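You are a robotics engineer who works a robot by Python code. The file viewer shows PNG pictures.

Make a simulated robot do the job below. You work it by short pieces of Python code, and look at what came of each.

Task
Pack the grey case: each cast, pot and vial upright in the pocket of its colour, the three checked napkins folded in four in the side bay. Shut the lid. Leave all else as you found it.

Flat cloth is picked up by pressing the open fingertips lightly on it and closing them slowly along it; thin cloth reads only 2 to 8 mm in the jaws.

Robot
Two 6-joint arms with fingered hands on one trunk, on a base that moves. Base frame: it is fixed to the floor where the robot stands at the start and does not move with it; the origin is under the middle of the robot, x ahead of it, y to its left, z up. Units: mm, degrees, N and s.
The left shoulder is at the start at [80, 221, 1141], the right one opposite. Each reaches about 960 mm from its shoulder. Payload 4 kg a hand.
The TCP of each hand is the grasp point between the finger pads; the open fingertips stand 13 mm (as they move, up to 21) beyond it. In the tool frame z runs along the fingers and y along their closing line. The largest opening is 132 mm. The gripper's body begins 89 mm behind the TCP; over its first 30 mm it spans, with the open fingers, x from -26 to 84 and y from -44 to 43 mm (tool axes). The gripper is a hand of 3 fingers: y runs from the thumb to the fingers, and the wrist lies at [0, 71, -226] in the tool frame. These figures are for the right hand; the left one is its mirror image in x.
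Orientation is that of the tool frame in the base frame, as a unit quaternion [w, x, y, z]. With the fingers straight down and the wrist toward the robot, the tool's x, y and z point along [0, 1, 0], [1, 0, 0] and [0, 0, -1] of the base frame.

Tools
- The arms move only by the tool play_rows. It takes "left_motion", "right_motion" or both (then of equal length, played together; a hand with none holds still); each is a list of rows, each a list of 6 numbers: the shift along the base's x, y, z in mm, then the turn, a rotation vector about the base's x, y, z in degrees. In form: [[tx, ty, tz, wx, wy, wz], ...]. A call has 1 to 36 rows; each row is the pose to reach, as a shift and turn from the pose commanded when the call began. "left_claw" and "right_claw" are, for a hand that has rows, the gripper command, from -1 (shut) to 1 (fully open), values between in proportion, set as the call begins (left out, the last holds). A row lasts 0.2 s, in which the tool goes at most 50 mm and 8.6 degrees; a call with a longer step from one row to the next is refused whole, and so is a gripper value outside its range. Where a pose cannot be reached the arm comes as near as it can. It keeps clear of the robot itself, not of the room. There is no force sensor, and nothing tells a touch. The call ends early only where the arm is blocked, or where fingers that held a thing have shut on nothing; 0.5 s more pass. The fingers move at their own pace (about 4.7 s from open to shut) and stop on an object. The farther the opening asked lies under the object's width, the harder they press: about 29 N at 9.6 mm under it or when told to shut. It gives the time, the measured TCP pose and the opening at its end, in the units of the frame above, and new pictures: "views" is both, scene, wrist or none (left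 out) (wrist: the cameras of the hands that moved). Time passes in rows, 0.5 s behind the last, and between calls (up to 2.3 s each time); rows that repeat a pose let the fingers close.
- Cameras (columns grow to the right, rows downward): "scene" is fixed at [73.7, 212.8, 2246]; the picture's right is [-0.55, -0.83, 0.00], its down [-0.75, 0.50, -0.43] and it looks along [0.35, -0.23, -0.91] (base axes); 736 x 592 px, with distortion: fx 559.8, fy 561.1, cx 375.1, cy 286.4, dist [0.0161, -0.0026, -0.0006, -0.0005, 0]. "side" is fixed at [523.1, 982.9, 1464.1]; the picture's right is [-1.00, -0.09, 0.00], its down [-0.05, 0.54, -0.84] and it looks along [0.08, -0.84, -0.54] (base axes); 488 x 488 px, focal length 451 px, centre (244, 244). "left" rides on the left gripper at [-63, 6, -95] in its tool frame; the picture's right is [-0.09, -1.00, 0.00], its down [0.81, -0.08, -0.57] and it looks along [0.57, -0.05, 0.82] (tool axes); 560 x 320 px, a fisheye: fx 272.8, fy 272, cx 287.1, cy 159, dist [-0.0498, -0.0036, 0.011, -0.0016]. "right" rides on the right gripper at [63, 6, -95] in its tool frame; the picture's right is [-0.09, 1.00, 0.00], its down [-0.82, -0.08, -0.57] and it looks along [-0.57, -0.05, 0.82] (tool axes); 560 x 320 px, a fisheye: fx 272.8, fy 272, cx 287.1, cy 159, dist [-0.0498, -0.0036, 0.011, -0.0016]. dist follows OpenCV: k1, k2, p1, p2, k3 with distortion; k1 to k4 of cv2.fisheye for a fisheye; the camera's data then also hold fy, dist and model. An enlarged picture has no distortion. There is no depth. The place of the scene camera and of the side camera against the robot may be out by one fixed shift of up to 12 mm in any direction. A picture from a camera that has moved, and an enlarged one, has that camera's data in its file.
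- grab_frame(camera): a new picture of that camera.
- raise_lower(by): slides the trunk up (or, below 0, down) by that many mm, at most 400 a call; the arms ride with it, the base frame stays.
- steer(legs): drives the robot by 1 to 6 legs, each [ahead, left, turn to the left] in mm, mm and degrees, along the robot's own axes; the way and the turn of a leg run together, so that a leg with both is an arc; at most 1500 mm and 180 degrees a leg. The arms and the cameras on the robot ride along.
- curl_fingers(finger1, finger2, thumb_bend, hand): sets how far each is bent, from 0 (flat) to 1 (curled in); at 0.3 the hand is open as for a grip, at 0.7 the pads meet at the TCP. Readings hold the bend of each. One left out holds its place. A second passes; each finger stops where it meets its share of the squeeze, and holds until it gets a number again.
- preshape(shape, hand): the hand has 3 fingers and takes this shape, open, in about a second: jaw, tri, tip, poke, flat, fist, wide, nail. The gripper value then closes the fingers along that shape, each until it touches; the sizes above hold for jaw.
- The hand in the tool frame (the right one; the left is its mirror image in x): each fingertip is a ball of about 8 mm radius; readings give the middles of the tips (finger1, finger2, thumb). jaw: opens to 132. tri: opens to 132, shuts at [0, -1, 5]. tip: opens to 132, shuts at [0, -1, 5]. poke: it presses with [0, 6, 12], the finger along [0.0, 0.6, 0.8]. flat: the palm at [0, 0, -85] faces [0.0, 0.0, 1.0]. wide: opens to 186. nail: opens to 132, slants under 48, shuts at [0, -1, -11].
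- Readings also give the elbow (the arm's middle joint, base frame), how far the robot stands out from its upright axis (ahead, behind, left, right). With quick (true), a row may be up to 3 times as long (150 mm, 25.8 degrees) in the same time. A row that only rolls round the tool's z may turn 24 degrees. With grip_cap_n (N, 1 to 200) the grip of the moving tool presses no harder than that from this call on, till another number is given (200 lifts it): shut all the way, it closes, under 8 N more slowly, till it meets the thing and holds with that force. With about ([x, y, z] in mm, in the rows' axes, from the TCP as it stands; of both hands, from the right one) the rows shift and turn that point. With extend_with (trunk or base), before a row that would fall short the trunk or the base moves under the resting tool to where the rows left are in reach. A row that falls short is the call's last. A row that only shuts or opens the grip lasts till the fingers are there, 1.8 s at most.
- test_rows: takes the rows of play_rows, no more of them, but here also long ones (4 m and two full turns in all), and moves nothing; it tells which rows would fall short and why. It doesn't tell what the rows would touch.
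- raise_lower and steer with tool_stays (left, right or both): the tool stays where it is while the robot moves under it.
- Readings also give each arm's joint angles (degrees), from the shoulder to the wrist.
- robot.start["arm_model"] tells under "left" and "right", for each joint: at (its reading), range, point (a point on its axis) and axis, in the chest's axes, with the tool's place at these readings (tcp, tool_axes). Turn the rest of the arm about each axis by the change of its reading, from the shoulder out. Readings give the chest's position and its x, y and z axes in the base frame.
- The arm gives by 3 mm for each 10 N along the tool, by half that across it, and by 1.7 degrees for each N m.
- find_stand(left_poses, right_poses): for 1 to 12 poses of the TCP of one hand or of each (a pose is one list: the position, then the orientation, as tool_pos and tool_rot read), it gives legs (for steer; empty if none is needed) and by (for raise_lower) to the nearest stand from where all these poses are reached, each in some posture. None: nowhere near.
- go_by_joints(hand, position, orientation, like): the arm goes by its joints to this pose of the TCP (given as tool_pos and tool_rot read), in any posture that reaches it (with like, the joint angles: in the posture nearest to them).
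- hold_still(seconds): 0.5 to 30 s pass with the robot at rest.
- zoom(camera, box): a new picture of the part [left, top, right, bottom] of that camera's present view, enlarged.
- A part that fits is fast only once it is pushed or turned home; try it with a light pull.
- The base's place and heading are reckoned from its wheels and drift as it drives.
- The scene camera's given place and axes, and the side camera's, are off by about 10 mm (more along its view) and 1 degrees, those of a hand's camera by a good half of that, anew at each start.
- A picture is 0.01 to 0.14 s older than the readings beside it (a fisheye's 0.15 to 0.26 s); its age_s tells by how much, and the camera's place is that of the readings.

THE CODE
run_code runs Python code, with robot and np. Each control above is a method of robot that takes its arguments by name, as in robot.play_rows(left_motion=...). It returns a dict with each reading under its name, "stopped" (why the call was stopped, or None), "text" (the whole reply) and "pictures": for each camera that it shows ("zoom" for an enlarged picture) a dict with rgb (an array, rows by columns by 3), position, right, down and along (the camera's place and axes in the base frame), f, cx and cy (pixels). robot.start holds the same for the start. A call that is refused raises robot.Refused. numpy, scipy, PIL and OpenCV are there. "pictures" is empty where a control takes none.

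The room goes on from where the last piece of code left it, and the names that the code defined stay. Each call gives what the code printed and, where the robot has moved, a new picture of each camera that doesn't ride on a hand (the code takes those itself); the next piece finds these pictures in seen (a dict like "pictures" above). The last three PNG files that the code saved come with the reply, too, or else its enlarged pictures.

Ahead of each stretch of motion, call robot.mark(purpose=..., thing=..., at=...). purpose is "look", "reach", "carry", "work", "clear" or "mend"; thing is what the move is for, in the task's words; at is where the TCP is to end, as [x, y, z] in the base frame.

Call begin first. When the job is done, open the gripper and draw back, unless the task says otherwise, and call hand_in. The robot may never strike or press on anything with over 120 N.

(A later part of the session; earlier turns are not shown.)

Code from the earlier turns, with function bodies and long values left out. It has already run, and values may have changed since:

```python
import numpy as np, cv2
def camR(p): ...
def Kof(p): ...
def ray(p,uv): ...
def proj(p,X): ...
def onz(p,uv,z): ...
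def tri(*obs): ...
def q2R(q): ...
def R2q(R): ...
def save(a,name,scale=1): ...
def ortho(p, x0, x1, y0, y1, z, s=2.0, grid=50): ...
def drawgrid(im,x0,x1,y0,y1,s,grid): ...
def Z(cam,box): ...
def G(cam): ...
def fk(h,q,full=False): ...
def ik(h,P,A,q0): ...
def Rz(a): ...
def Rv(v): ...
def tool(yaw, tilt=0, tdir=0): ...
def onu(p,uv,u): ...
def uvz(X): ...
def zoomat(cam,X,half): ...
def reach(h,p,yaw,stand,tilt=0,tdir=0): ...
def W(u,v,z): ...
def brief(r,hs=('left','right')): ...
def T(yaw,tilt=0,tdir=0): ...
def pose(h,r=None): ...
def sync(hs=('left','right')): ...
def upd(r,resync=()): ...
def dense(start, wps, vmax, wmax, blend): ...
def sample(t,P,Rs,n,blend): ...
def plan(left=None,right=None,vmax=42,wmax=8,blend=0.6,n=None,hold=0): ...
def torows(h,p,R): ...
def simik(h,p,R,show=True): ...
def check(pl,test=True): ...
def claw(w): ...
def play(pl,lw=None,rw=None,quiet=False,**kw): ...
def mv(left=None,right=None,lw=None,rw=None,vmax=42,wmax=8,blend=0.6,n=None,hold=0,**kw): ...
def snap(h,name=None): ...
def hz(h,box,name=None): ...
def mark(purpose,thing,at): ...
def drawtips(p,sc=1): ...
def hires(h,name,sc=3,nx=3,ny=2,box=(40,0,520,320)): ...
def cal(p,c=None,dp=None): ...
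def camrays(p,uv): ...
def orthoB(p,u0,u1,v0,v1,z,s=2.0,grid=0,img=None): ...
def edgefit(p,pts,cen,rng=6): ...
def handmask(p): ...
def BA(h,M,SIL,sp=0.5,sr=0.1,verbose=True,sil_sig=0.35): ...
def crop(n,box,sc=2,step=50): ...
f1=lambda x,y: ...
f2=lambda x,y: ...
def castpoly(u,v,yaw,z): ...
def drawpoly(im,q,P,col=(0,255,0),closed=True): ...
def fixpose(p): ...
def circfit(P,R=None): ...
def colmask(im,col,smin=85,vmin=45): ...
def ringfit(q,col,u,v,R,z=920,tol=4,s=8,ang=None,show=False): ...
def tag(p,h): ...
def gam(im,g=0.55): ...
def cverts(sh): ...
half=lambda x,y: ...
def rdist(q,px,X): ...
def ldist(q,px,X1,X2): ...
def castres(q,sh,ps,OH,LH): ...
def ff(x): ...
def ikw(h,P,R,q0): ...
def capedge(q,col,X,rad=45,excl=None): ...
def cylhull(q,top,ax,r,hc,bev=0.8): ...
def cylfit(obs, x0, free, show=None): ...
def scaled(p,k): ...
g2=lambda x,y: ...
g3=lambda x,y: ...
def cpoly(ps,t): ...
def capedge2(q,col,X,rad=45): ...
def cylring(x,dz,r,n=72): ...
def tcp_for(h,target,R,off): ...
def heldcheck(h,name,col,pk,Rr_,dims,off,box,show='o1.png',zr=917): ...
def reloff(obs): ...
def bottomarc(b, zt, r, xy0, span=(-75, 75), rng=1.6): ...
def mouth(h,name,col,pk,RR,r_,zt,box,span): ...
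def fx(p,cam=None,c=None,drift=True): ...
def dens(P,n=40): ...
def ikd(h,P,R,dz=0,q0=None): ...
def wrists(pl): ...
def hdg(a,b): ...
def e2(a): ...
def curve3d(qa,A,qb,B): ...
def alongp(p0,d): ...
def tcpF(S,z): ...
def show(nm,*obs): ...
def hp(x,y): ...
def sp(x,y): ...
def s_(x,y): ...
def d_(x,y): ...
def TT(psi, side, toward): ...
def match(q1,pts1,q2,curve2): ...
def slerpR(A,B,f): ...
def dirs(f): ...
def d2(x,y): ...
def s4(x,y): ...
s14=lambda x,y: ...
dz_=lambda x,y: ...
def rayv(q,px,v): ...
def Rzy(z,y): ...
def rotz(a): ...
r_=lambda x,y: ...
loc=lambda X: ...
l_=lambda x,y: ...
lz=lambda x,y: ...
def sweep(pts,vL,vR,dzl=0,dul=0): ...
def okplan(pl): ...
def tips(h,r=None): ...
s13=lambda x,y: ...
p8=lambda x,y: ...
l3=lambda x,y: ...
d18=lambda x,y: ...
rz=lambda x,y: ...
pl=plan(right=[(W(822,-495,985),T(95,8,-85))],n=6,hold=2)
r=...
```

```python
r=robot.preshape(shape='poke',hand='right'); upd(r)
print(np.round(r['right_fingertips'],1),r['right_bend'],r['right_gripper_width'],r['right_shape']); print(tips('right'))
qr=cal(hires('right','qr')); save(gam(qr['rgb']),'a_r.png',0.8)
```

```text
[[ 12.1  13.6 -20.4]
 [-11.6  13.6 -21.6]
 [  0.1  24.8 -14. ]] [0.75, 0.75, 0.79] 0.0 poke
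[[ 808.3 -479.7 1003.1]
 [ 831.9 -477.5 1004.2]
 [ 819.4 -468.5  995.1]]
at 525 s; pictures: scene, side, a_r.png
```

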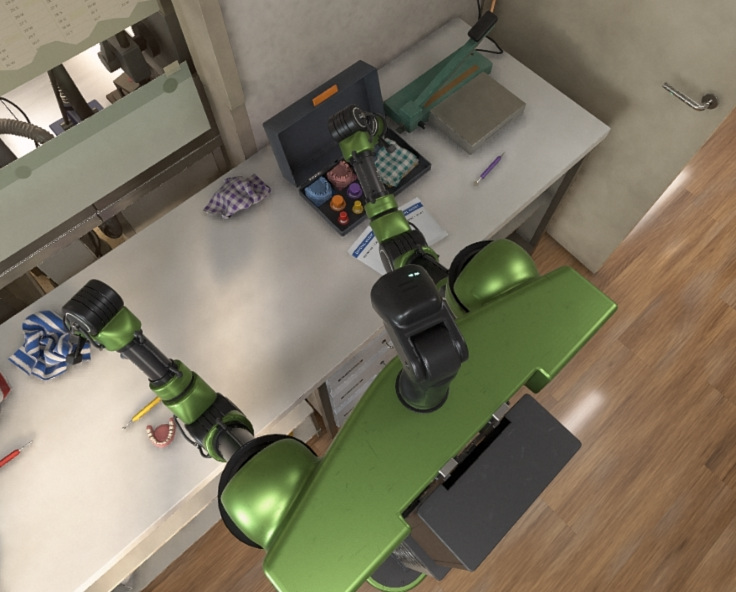

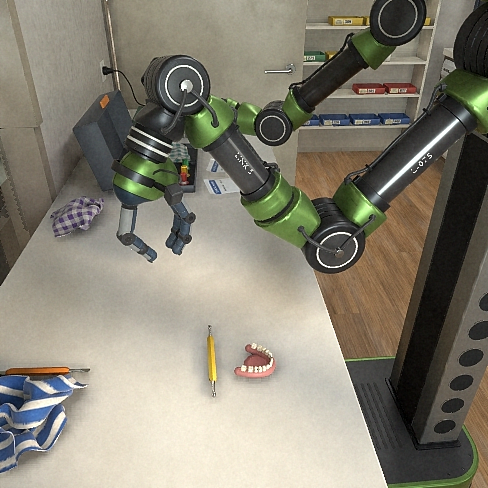

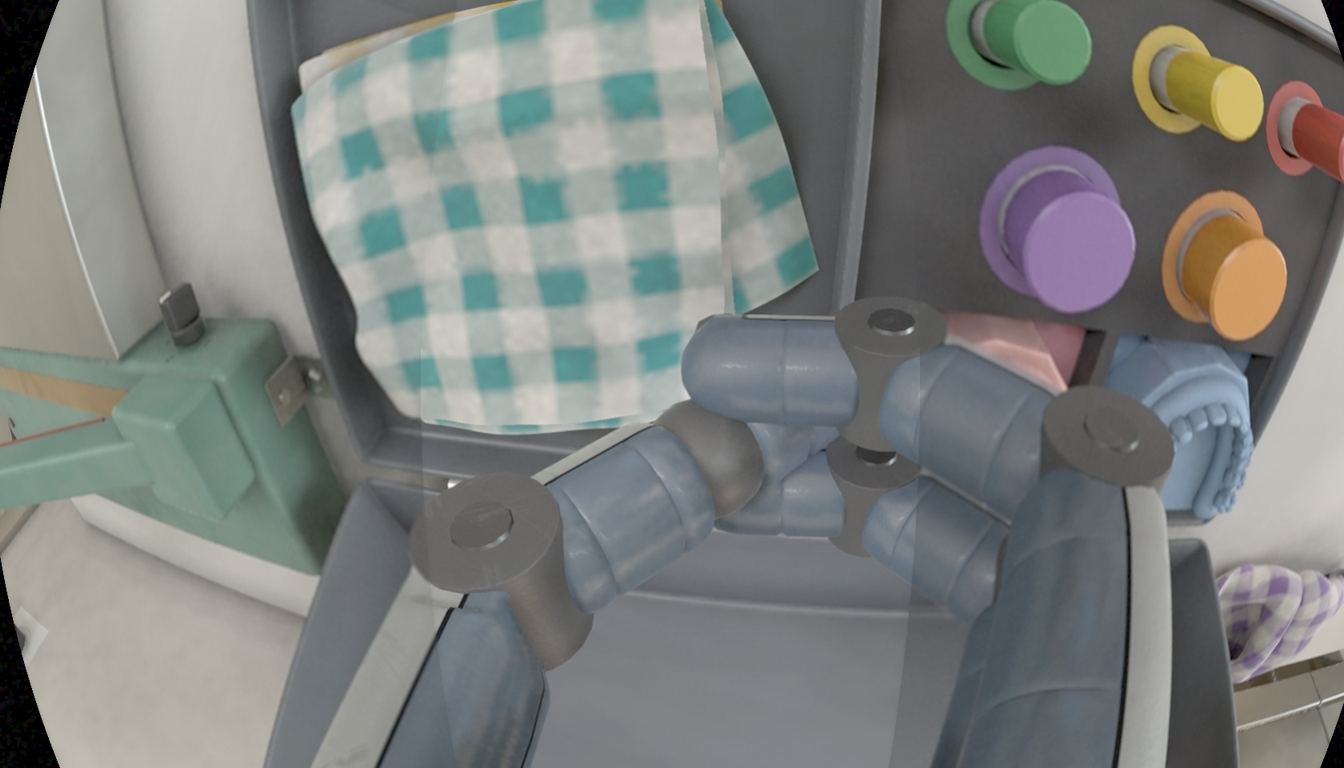

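```python
r=robot.preshape(shape='jaw',hand='right'); upd(r)
Rp=T(92,24,92); th=np.array([0,-74.5,5.0])
tc=lambda tip:W(*tip)-Rp@th
pl=plan(right=[(tc((828,-477,945)),Rp),(tc((828,-477,921)),Rp,12)],blend=0.4)
if okplan(pl):
    r=play(pl); print(np.round(r['right_fingertips'],1)); print(tips('right'))
    qr=cal(hires('right','qr')); qs=fx(Z('scene',[340,140,410,210]),'scene')
    save(gam(qr['rgb']),'a_r.png',0.8); save(gam(qs['rgb']),'a_s.png',1.3)
```

```text
right rows 7 maxerr 0 at 3 min [  20.   40.    0.   65.  -37. -104. -123.] max [  23.   44.    0.   73.  -15.  -93. -118.] end [  23.   44.    0.   65.  -15. -101. -118.]
every row is in reach
t 528.1 stopped None base [157.4, 41.5, 9.9] chest z 1366.3
  right uvz [ 826.1 -411.2  955.8] yaw 91.7 tilt 24.2 w 132.0 q [  23.   44.    0.   65.  -15. -102. -118.]
  off cmd right [ 0.4 -0.2 -0.1] 0.37 deg
[[ 11.3  74.6   6. ]
 [-12.2  72.    8.1]
 [ -0.4 -75.3   4.4]]
[[ 812.6 -341.1  980.9]
 [ 836.1 -341.8  977.8]
 [ 828.5 -478.   921. ]]
at 528 s; pictures: scene, side, a_r.png, a_s.png
```

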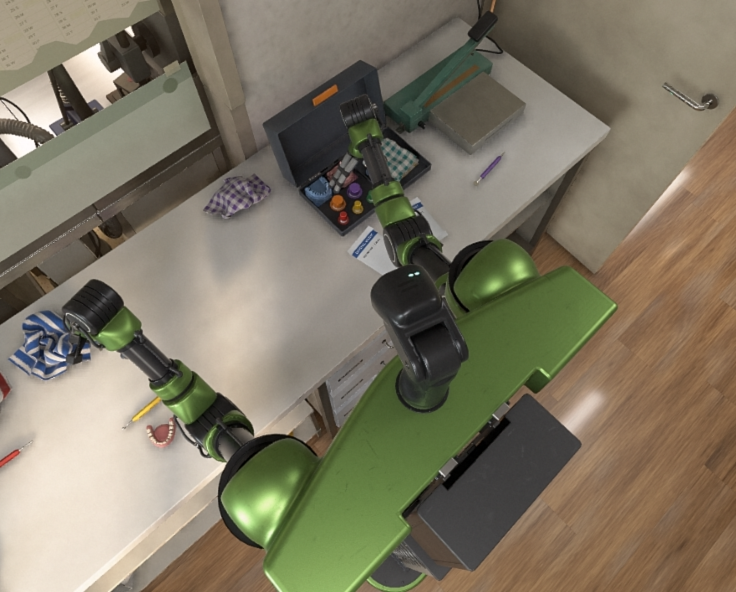

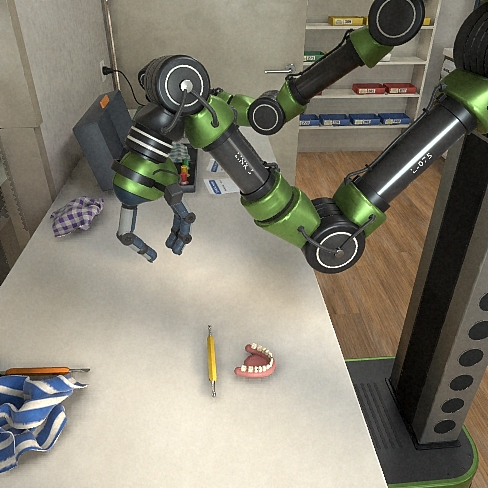

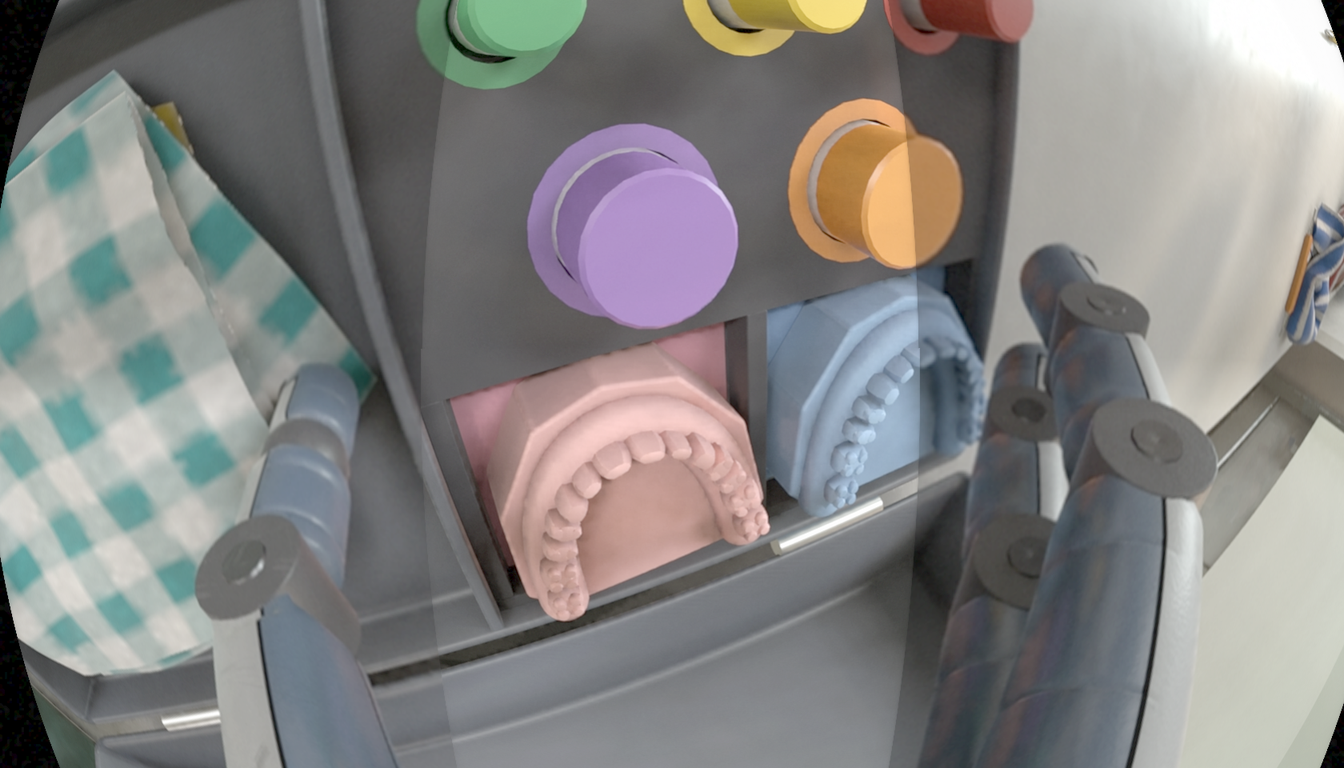

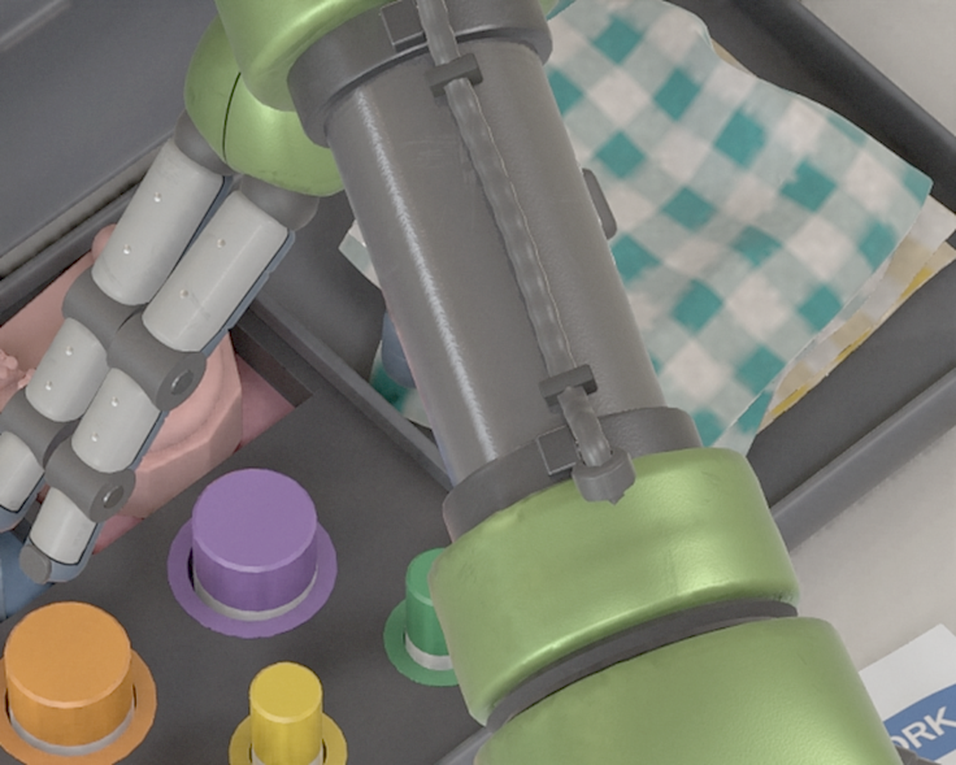

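```python
r=mv(right=[(tc((827,-476,911.5)),Rp)],n=2); print(tips('right'))
r=mv(right=[(tc((848,-479,911.5)),Rp)],n=4); print(tips('right'))
r=mv(right=[(tc((847,-474,940)),Rp,12),(tc((835,-470,985)),Rp,22)],blend=0.4)
qr=cal(hires('right','qr')); qs=fx(Z('scene',[340,130,420,210]),'scene')
save(gam(qr['rgb']),'a_r.png',0.8); save(gam(qs['rgb']),'a_s.png',1.3)
```

```text
t 529.1 stopped None base [157.4, 41.5, 9.9] chest z 1366.4
  right uvz [ 825.  -410.5  948.2] yaw 91.8 tilt 23.6 w 132.0 q [  23.   43.    0.   65.  -15. -100. -118.]
  off cmd right [ 0.3 -0.5  1.8] 0.49 deg
[[ 811.5 -340.1  972.5]
 [ 834.4 -340.   970.5]
 [ 827.4 -477.7  914.1]]
t 530.5 stopped None base [157.4, 41.5, 9.9] chest z 1366.3
  right uvz [ 844.9 -413.3  947.7] yaw 91.2 tilt 23.5 w 131.0 q [  22.   47.    0.   57.  -15.  -97. -116.]
  off cmd right [-0.8 -0.2  1.3] 0.93 deg
[[ 832.  -342.7  972. ]
 [ 854.5 -343.7  973.8]
 [ 846.7 -480.6  913.7]]
t 532.0 stopped None base [157.4, 41.5, 9.9] chest z 1366.3
  right uvz [ 832.6 -404.  1019.5] yaw 91.7 tilt 24.0 w 131.7 q [  22.   47.    0.   69.  -16. -109. -119.]
  off cmd right [-0.1 -0.  -0.4] 0.26 deg
at 532 s; pictures: scene, side, a_r.png, a_s.png
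```

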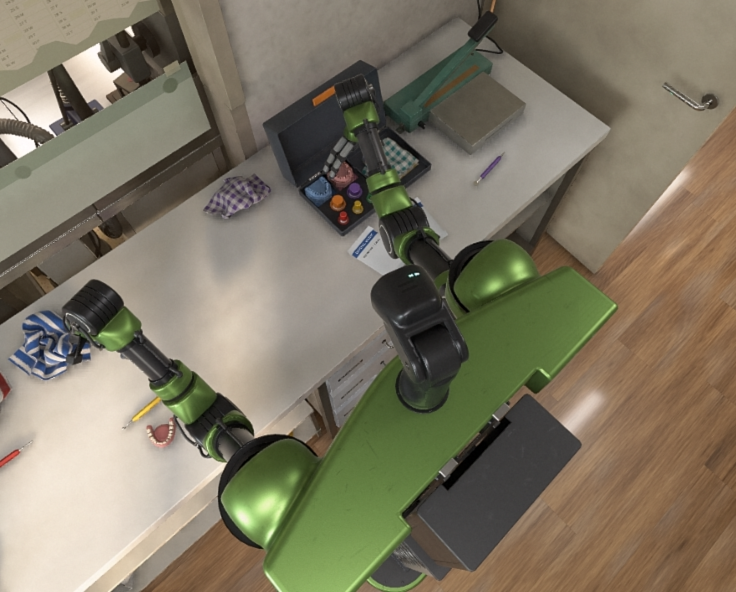

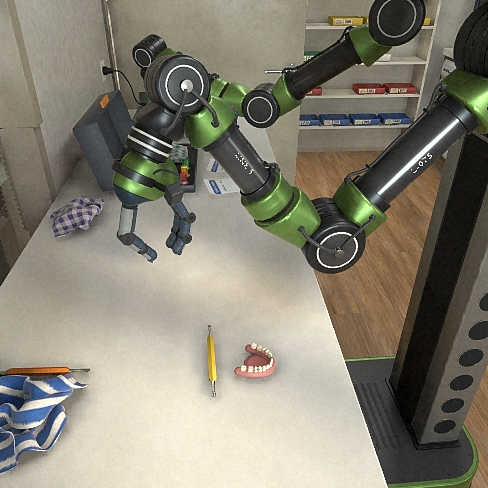

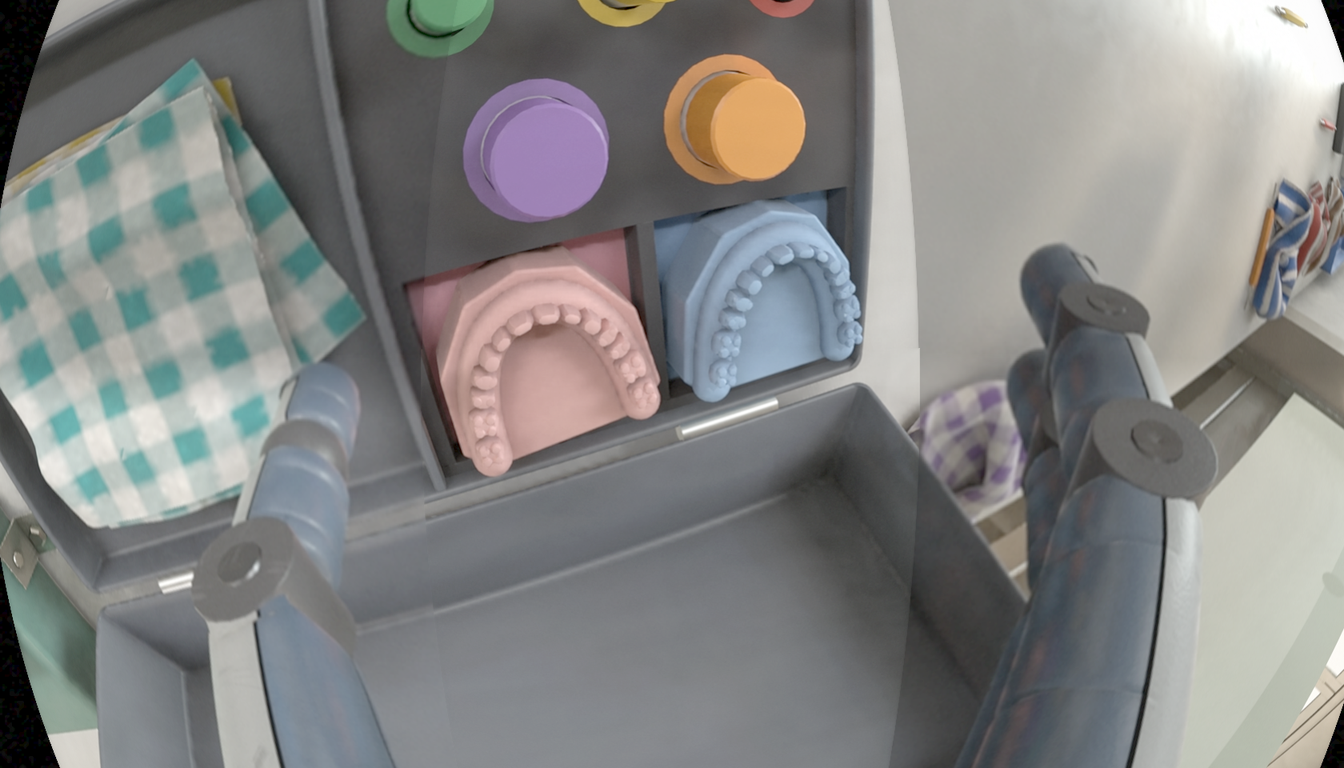

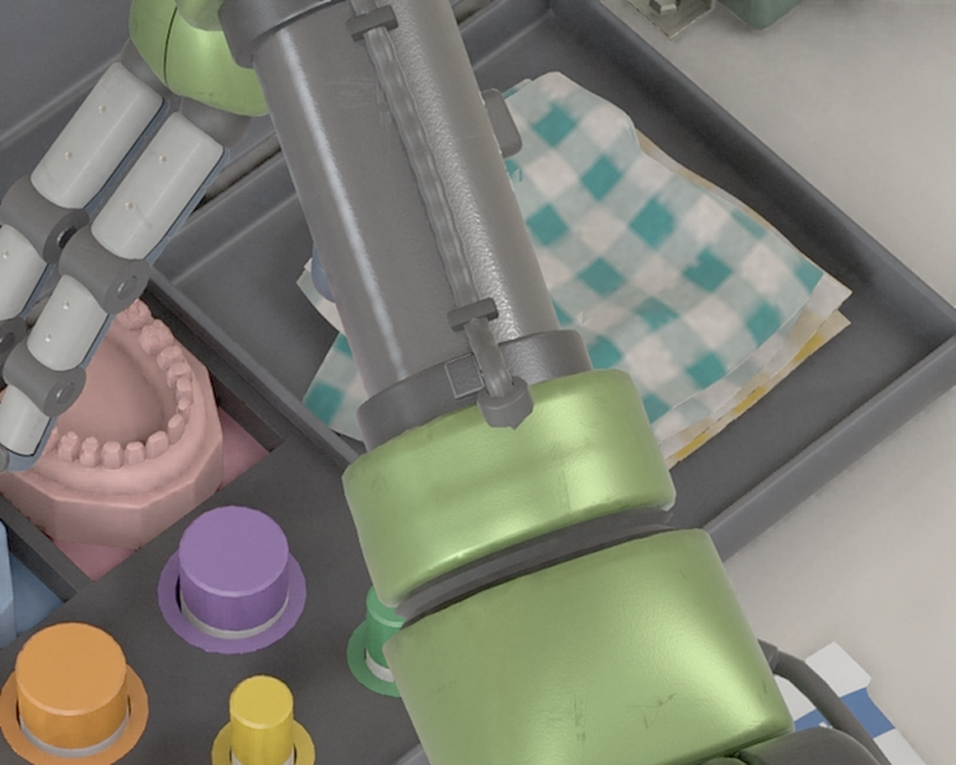

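```python
for n,p,z in [('T3',(365,318),904),('bot near',(193,58),911),('top near',(203,85),921),('div',(395,318),921),('purple pot',(549,160),944)]:
    print(n,np.round(uvz(onz(qr,p8(*p),z)),1))
print(uvz(onz(qs,s13(297,282),925)), uvz(onz(qs,s13(552,70),940)))
```

```text
T3 [ 851.7 -467.6  904. ]
bot near [ 750.5 -499.8  911. ]
top near [ 760.4 -494.9  921. ]
div [ 847.9 -455.7  921. ]
purple pot [ 807.1 -404.1  944. ]
[ 873.6 -492.   925. ] [ 871.  -595.9  940. ]
at 532 s; pictures: none, as the robot has not moved
```

```python
qs=fx(Z('scene',[198,165,280,228]),'scene'); qd2=fx(Z('side',[44,185,110,251]),'side')
save(qs['rgb'],'a_s.png',1.6); save(qd2['rgb'],'a_d.png',2.2); print(qs['rgb'].shape)
```

```text
(589, 736, 3)
at 532 s; pictures: a_s.png, a_d.png
```

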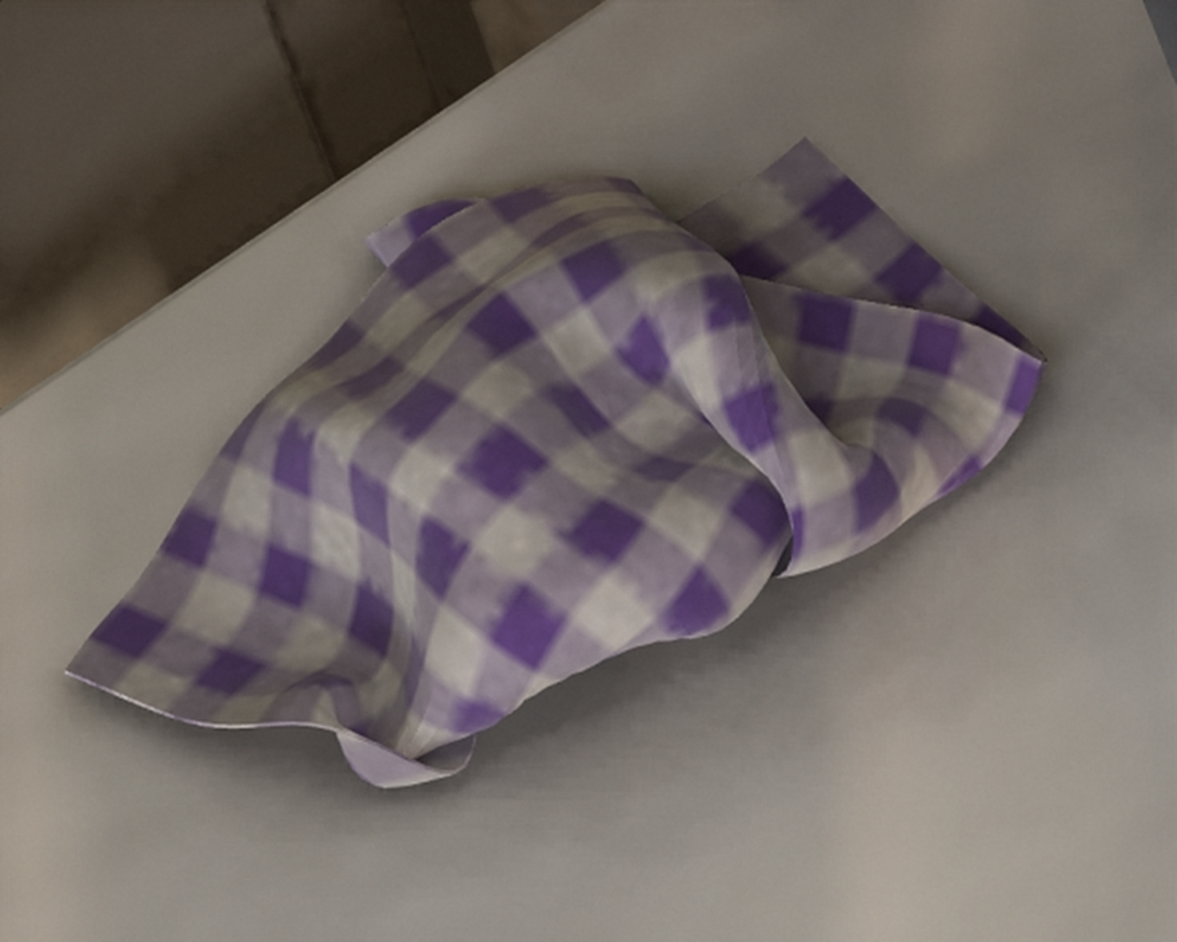

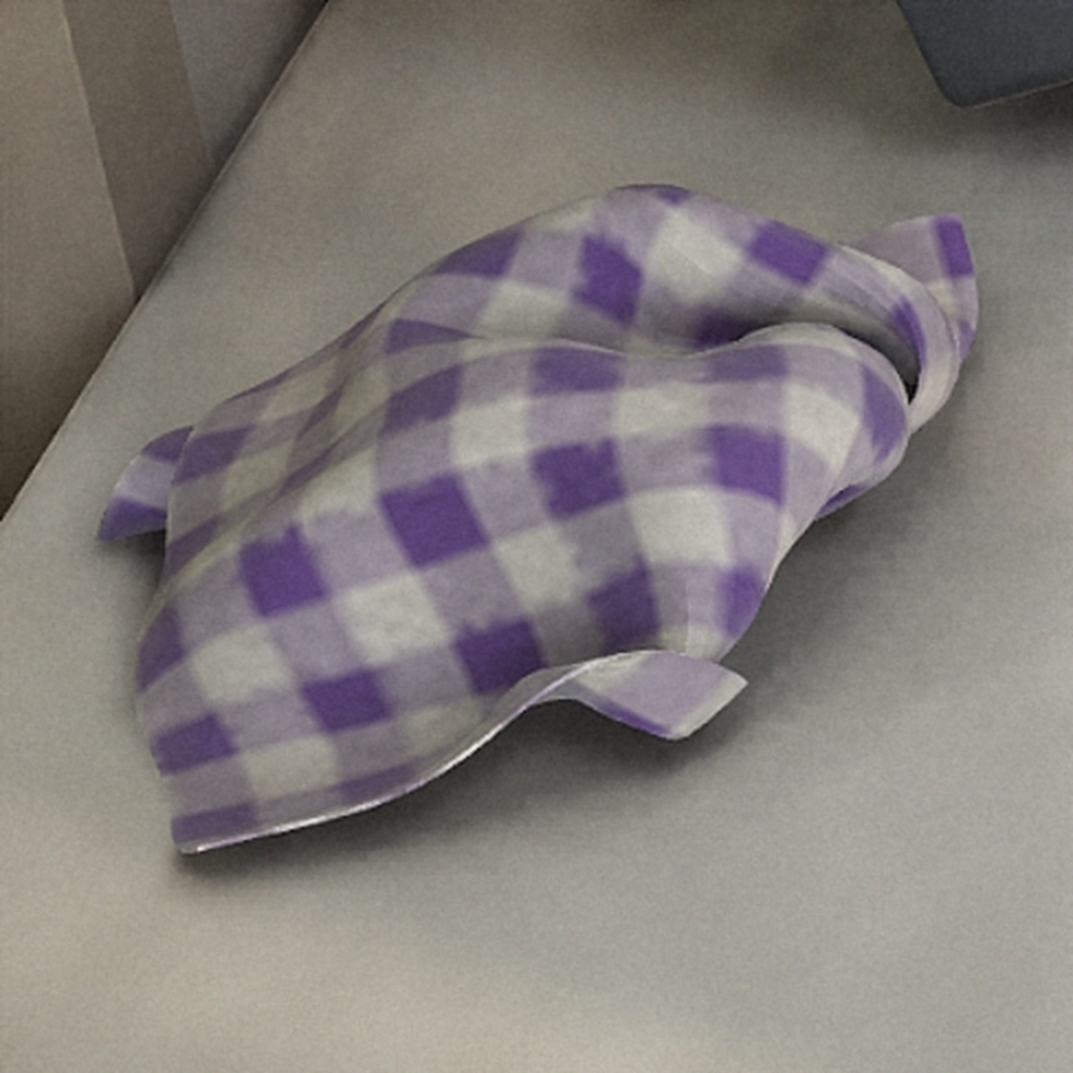

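```python
s16=lambda x,y:(x/1.6,y/1.6); d22=lambda x,y:(x/2.2,y/2.2)
P_={'P1':((65,672),(185,852)),'flapA':((385,788),(680,738)),'flapB':((452,775),(747,683)),'flapTop':((340,730),(570,672)),'foldR':((1047,358),(962,215)),
'd1':((130,630),(190,742)),'d2':((232,672),(347,703)),'d3':((285,575),(283,573)),'d4':((372,615),(437,520)),'d5':((530,625),(745,460)),'d6':((440,555),(577,477)),'d7':((605,530),(735,365)),'d8':((503,462),(578,370)),'d9':((700,600),(882,415)),'d10':((475,715),(740,600)),'d11':((755,420),(790,250)),'d12':((645,350),(610,278)),'back':((367,240),(97,540))}
for n,(a,b) in P_.items():
    X,res=tri((qs,s16(*a)),(qd2,d22(*b))); print(n,np.round(uvz(X),1),np.round(res,1))
print(uvz(onz(qs,s16(805,138),902)),uvz(onz(qs,s16(780,576),903)))
for dz in (0,-66):
  for p in [(995,-85,930),(1005,-140,925),(1015,-180,930)]:
    print(dz,p,[(l,round(ikd('right',W(*p),T(176,l,0),dz,[-8,50,0,50,-5,-70,-168])[1])) for l in (0,6,12,18,25,35)])
```

```text
P1 [1057.5  -55.6  905.7] [1. 1.]
flapA [993.3 -85.4 905. ] [0.2 0.2]
flapB [984.9 -96.1 908. ] [0.3 0.3]
flapTop [1005.2  -85.   916. ] [2.5 2.5]
foldR [ 977.5 -238.9  915.9] [0.1 0.1]
d1 [1055.2  -69.4  914.2] [4.6 4.6]
d2 [1034.2  -78.3  914.6] [5. 5.]
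d3 [1042.9  -97.4  924.5] [8.7 8.7]
d4 [1020.7 -103.2  929.3] [8.7 8.7]
d5 [ 986.1 -122.2  932.4] [0.4 0.4]
d6 [1010.8 -119.2  932.2] [0.4 0.4]
d7 [ 991.1 -144.9  936.9] [0.8 0.8]
d8 [1013.7 -139.   940.5] [0.1 0.1]
d9 [ 973.  -151.5  924.4] [0.2 0.2]
d10 [ 986.4 -105.4  917.4] [0.1 0.1]
d11 [ 989.9 -181.1  938.8] [0.4 0.4]
d12 [1017.5 -175.6  938. ] [0. 0.]
back [1101.2 -161.   902.4] [0.2 0.2]
[1061.9 -241.2  902. ] [ 981.1 -172.1  903. ]
0 (995, -85, 930) [(0, 0), (6, 0), (12, 0), (18, 0), (25, 0), (35, 0)]
0 (1005, -140, 925) [(0, 0), (6, 0), (12, 0), (18, 0), (25, 0), (35, 0)]
0 (1015, -180, 930) [(0, 4), (6, 0), (12, 0), (18, 0), (25, 0), (35, 0)]
-66 (995, -85, 930) [(0, 0), (6, 0), (12, 0), (18, 0), (25, 0), (35, 0)]
-66 (1005, -140, 925) [(0, 0), (6, 0), (12, 0), (18, 0), (25, 0), (35, 0)]
-66 (1015, -180, 930) [(0, 1), (6, 1), (12, 0), (18, 0), (25, 0), (35, 0)]
at 532 s; pictures: none, as the robot has not moved
```

```python
for dz in (0,-40,-66):
  for p in [(1005,-115,914),(1012,-115,914),(1018,-112,914)]:
    o=[]
    for l in (0,3,6):
        q_,e=ikd('right',W(*p),T(172,l,0),dz,[-8,60,0,30,-5,-60,-168]); o.append((l,round(e,1),round(q_[3]),round(q_[6])))
    print(dz,p,o)
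o=orthoB(qs,950,1120,-260,-30,925,5,20); save(o,'a_s.png',1)
```

```text
0 (1005, -115, 914) [(0, 6.0, 12, -155), (3, 0.0, 22, -156), (6, 0.0, 33, -156)]
0 (1012, -115, 914) [(0, 11.5, 12, -155), (3, 3.3, 12, -153), (6, 0.0, 26, -155)]
0 (1018, -112, 914) [(0, 16.6, 12, -155), (3, 8.5, 12, -153), (6, 0.6, 12, -151)]
-40 (1005, -115, 914) [(0, 0.0, 25, -159), (3, 0.0, 35, -159), (6, 0.0, 42, -159)]
-40 (1012, -115, 914) [(0, 1.9, 12, -156), (3, 0.0, 29, -158), (6, 0.0, 37, -158)]
-40 (1018, -112, 914) [(0, 7.1, 12, -156), (3, 0.0, 20, -156), (6, 0.0, 33, -157)]
-66 (1005, -115, 914) [(0, 0.0, 32, -160), (3, 0.0, 40, -160), (6, 0.0, 46, -160)]
-66 (1012, -115, 914) [(0, 0.0, 24, -159), (3, 0.0, 35, -160), (6, 0.0, 42, -160)]
-66 (1018, -112, 914) [(0, 1.9, 12, -157), (3, 0.0, 29, -159), (6, 0.0, 38, -159)]
at 532 s; pictures: a_s.png
```

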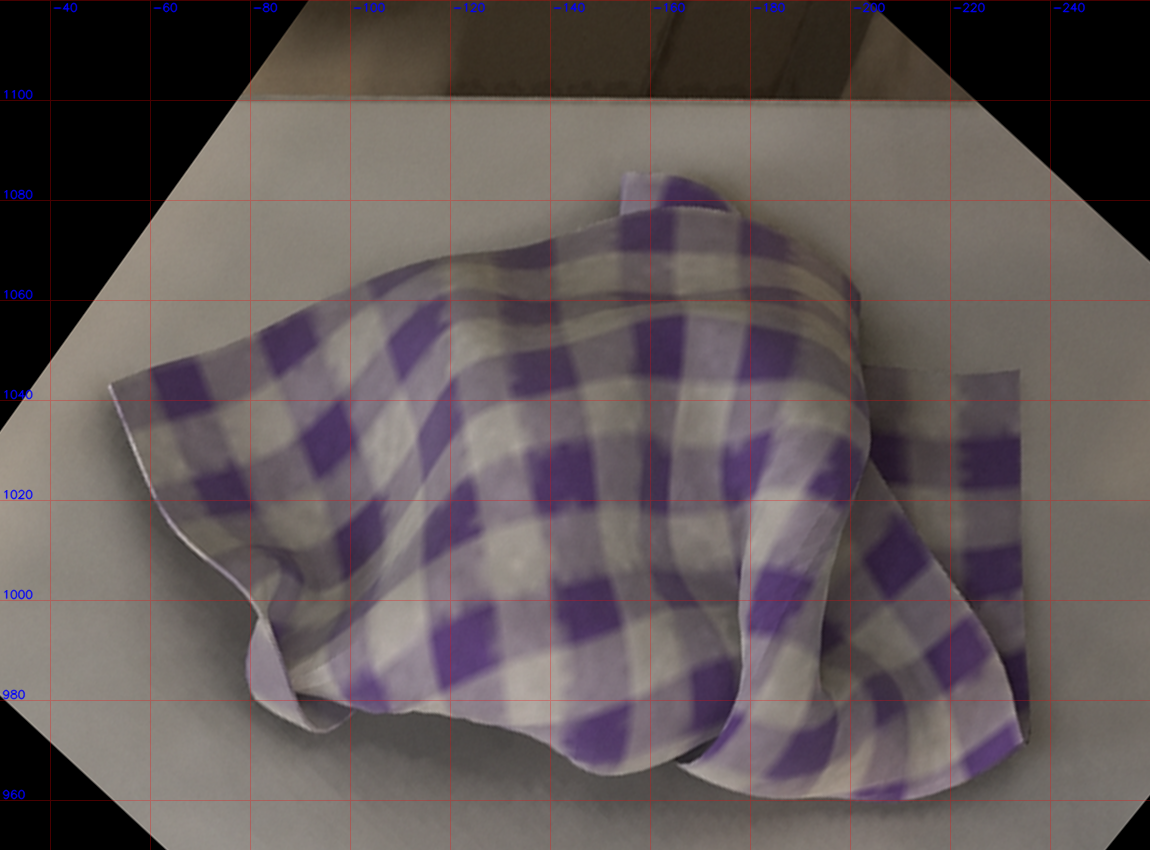

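```python
Rq=T(171,2,0); Pq=W(1010,-116,914)
pl=plan(right=[(W(835,-290,1040),T(112,16,80)),(W(890,-160,1050),T(145,8,40)),(W(1008,-116,1045),Rq)],blend=0.7)
if okplan(pl):
    mark('reach','purple checked napkin',Pq)
    r=play(pl,rw=44)
    r=robot.raise_lower(by=-60); upd(r,resync=('left','right')); brief(r)
    qr=cal(hires('right','qr')); save(gam(qr['rgb']),'a_r.png',0.85)
```

```text
right rows 11 maxerr 0 at 8 min [  -8.   38.    0.   43.  -21. -109. -161.] max [  18.   61.    0.   90.  -12.  -64. -122.] end [  -8.   61.    0.   43.  -12.  -64. -161.]
every row is in reach
t 534.9 stopped None base [157.4, 41.5, 9.9] chest z 1366.3
  right uvz [1008.2 -115.  1044.9] yaw 170.8 tilt 2.0 w 43.2 q [  -8.   61.    0.   44.  -13.  -65. -161.]
  off cmd right [ 0.2  1.  -0.1] 0.21 deg
t 536.2 stopped None base [157.4, 41.5, 9.9] chest z 1304.7
  left uvz [ 759.3  318.9 1040.8] yaw -149.6 tilt 6.1 w 22.2 q [   5.   35.    0.  109.  -17. -112. -167.]
  right uvz [1009.  -115.   985.8] yaw 170.8 tilt 1.9 w 43.2 q [  -8.   61.    0.   44.  -13.  -65. -161.]
at 536 s; pictures: scene, side, a_r.png
```

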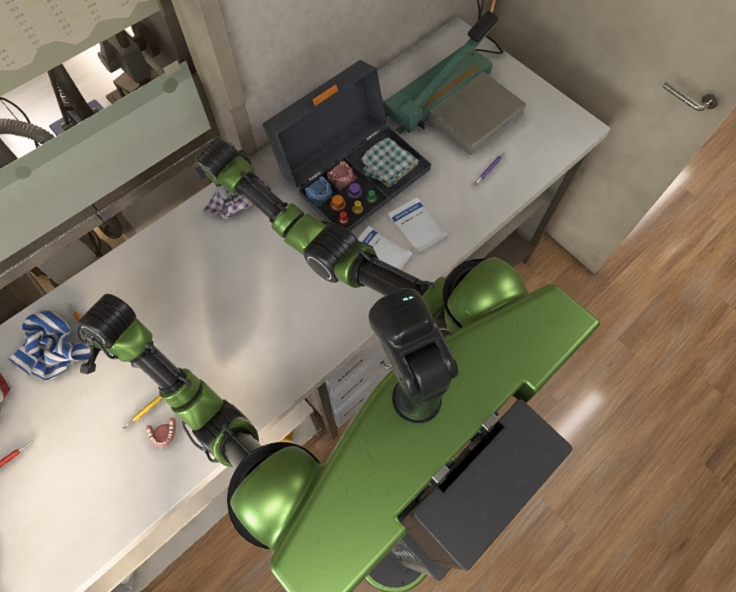

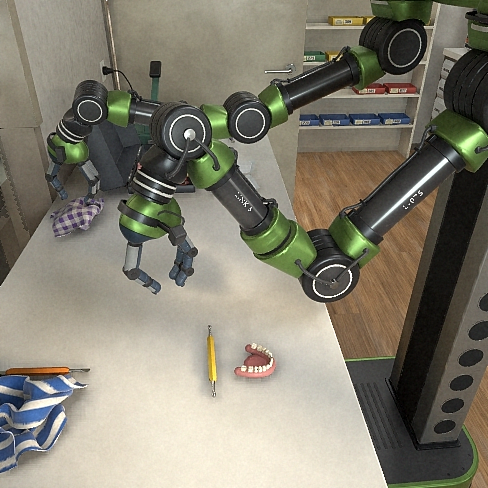

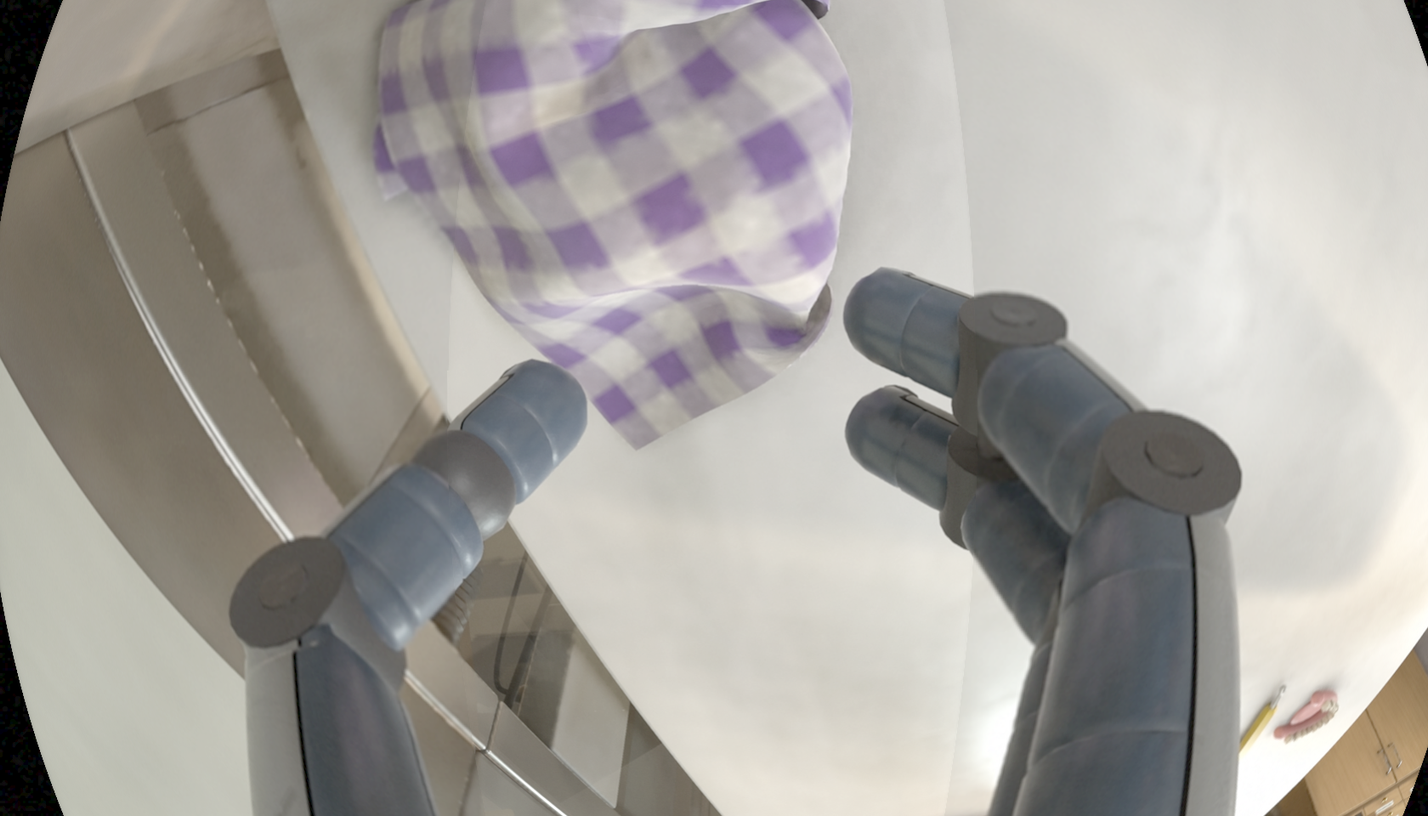

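```python
Pq=W(1008,-116,917)
pl=plan(right=[(Pq+[0,0,25],Rq,24),(Pq,Rq,12)],blend=0.3)
if okplan(pl):
    r=play(pl)
    r=mv(right=[(Pq,Rq)],n=1,hold=7,rw=0,grip_cap_n=9)
    qr=cal(hires('right','qr')); qd2=fx(Z('side',[40,170,120,250]),'side'); save(gam(qr['rgb']),'a_r.png',0.8); save(qd2['rgb'],'a_d.png',2)
```

```text
right rows 4 maxerr 0 at 1 min [  -8.   60.    0.   36.  -14.  -62. -161.] max [  -8.   61.    0.   41.  -13.  -55. -159.] end [  -8.   60.    0.   36.  -14.  -55. -159.]
every row is in reach
t 538.3 stopped None base [157.4, 41.5, 9.9] chest z 1305.0
  right uvz [1006.8 -117.1  915.6] yaw 171.3 tilt 2.0 w 43.0 q [  -7.   59.    0.   38.  -13.  -56. -160.]
  off cmd right [-1.2 -1.1 -1.4] 0.34 deg
t 542.1 stopped None base [157.4, 41.5, 9.9] chest z 1305.0
  right uvz [1007.1 -117.1  915.9] yaw 171.3 tilt 2.1 w 0.0 q [  -7.   59.    0.   38.  -13.  -56. -160.]
  off cmd right [-0.9 -1.1 -1.1] 0.31 deg
at 542 s; pictures: scene, side, a_r.png, a_d.png
```

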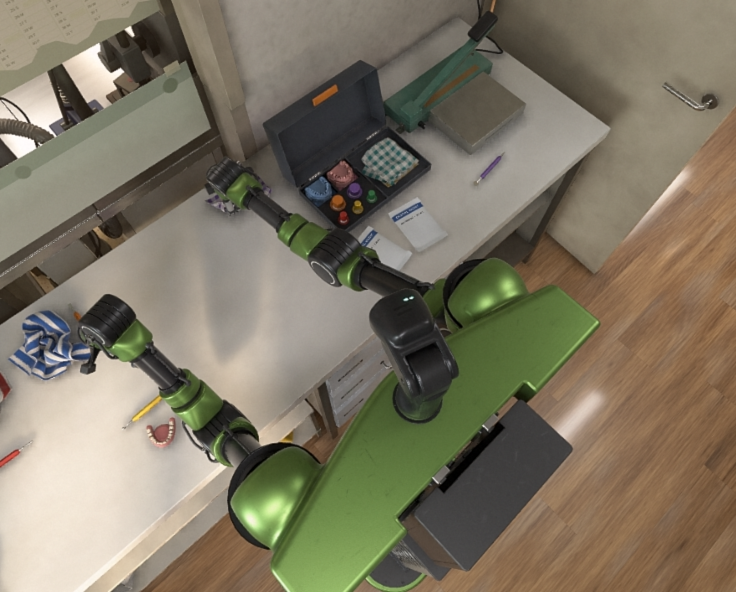

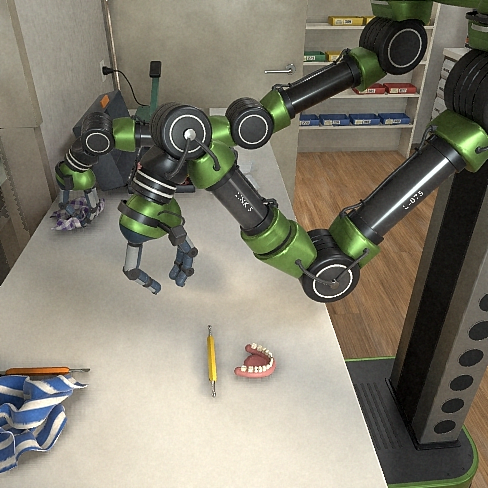

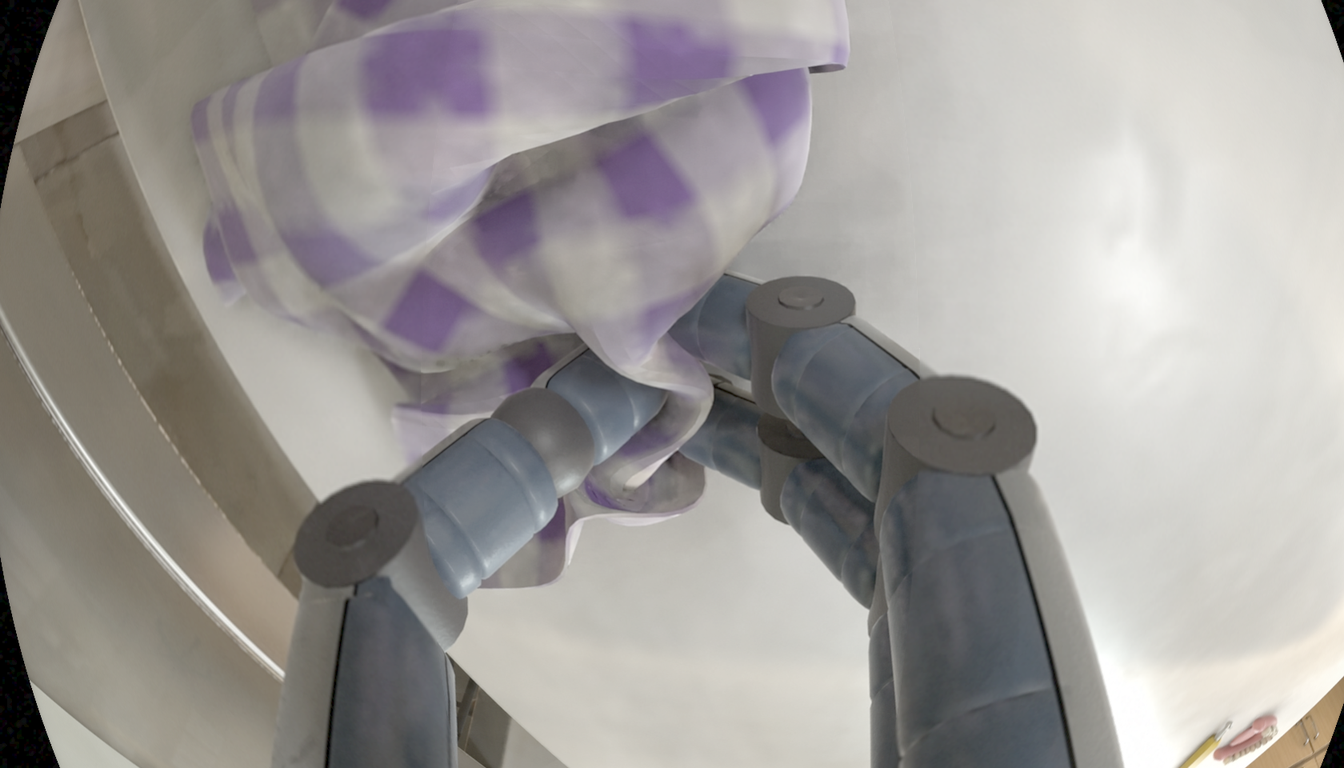

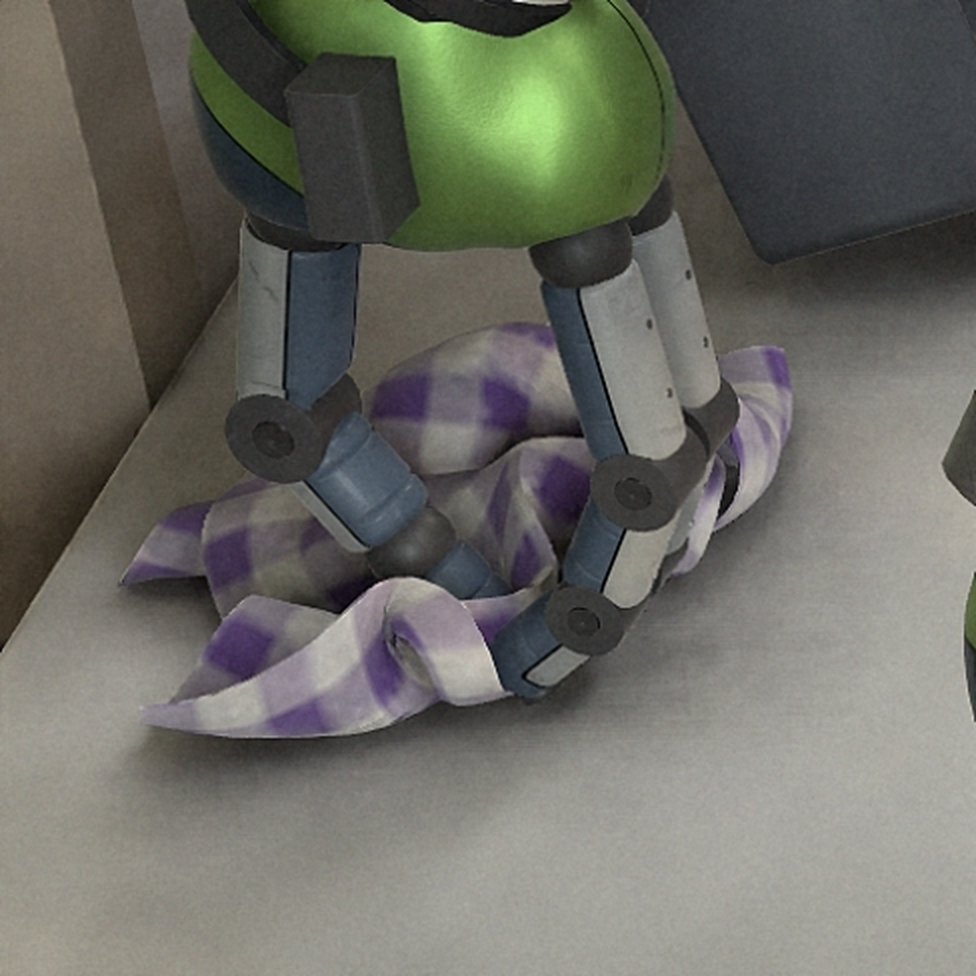

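```python
pl=plan(right=[(W(998,-110,965),Rq,16),(W(920,-75,1020),T(174,4,0),28),(W(830,-60,1035),T(176,3,90),30)],blend=0.7)
if okplan(pl):
    mark('carry','purple checked napkin',W(830,-60,1195))
    r=play(pl,grip_cap_n=11)
    r=robot.raise_lower(by=160); upd(r,resync=('left','right')); brief(r)
    qr=cal(hires('right','qr')); qd2=fx(Z('side',[80,80,220,220]),'side'); qs=fx(Z('scene',[180,150,310,280]),'scene')
    save(gam(qr['rgb']),'a_r.png',0.8); save(qd2['rgb'],'a_d.png',2); save(qs['rgb'],'a_s.png',1.4)
```

```text
right rows 10 maxerr 0 at 9 min [ -14.   39.    0.   40.  -13.  -98. -165.] max [  -8.   59.    0.   98.  -10.  -58. -160.] end [ -14.   39.    0.   98.  -10.  -98. -165.]
every row is in reach
t 544.9 stopped None base [157.4, 41.5, 9.9] chest z 1305.0
  right uvz [ 828.6  -61.1 1033.5] yaw 176.0 tilt 3.0 w 0.0 q [ -14.   38.    0.   99.  -10.  -98. -165.]
  off cmd right [-1.4 -1.1 -1.5] 0.11 deg
t 547.4 stopped None base [157.4, 41.5, 9.9] chest z 1466.2
  left uvz [ 759.4  319.7 1199.5] yaw -149.6 tilt 6.1 w 22.2 q [   5.   35.    0.  109.  -17. -111. -167.]
  right uvz [ 828.2  -61.  1193.3] yaw 176.0 tilt 3.0 w 0.0 q [ -14.   38.    0.   99.  -10.  -98. -165.]
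at 547 s; pictures: scene, side, a_r.png, a_d.png, a_s.png
```

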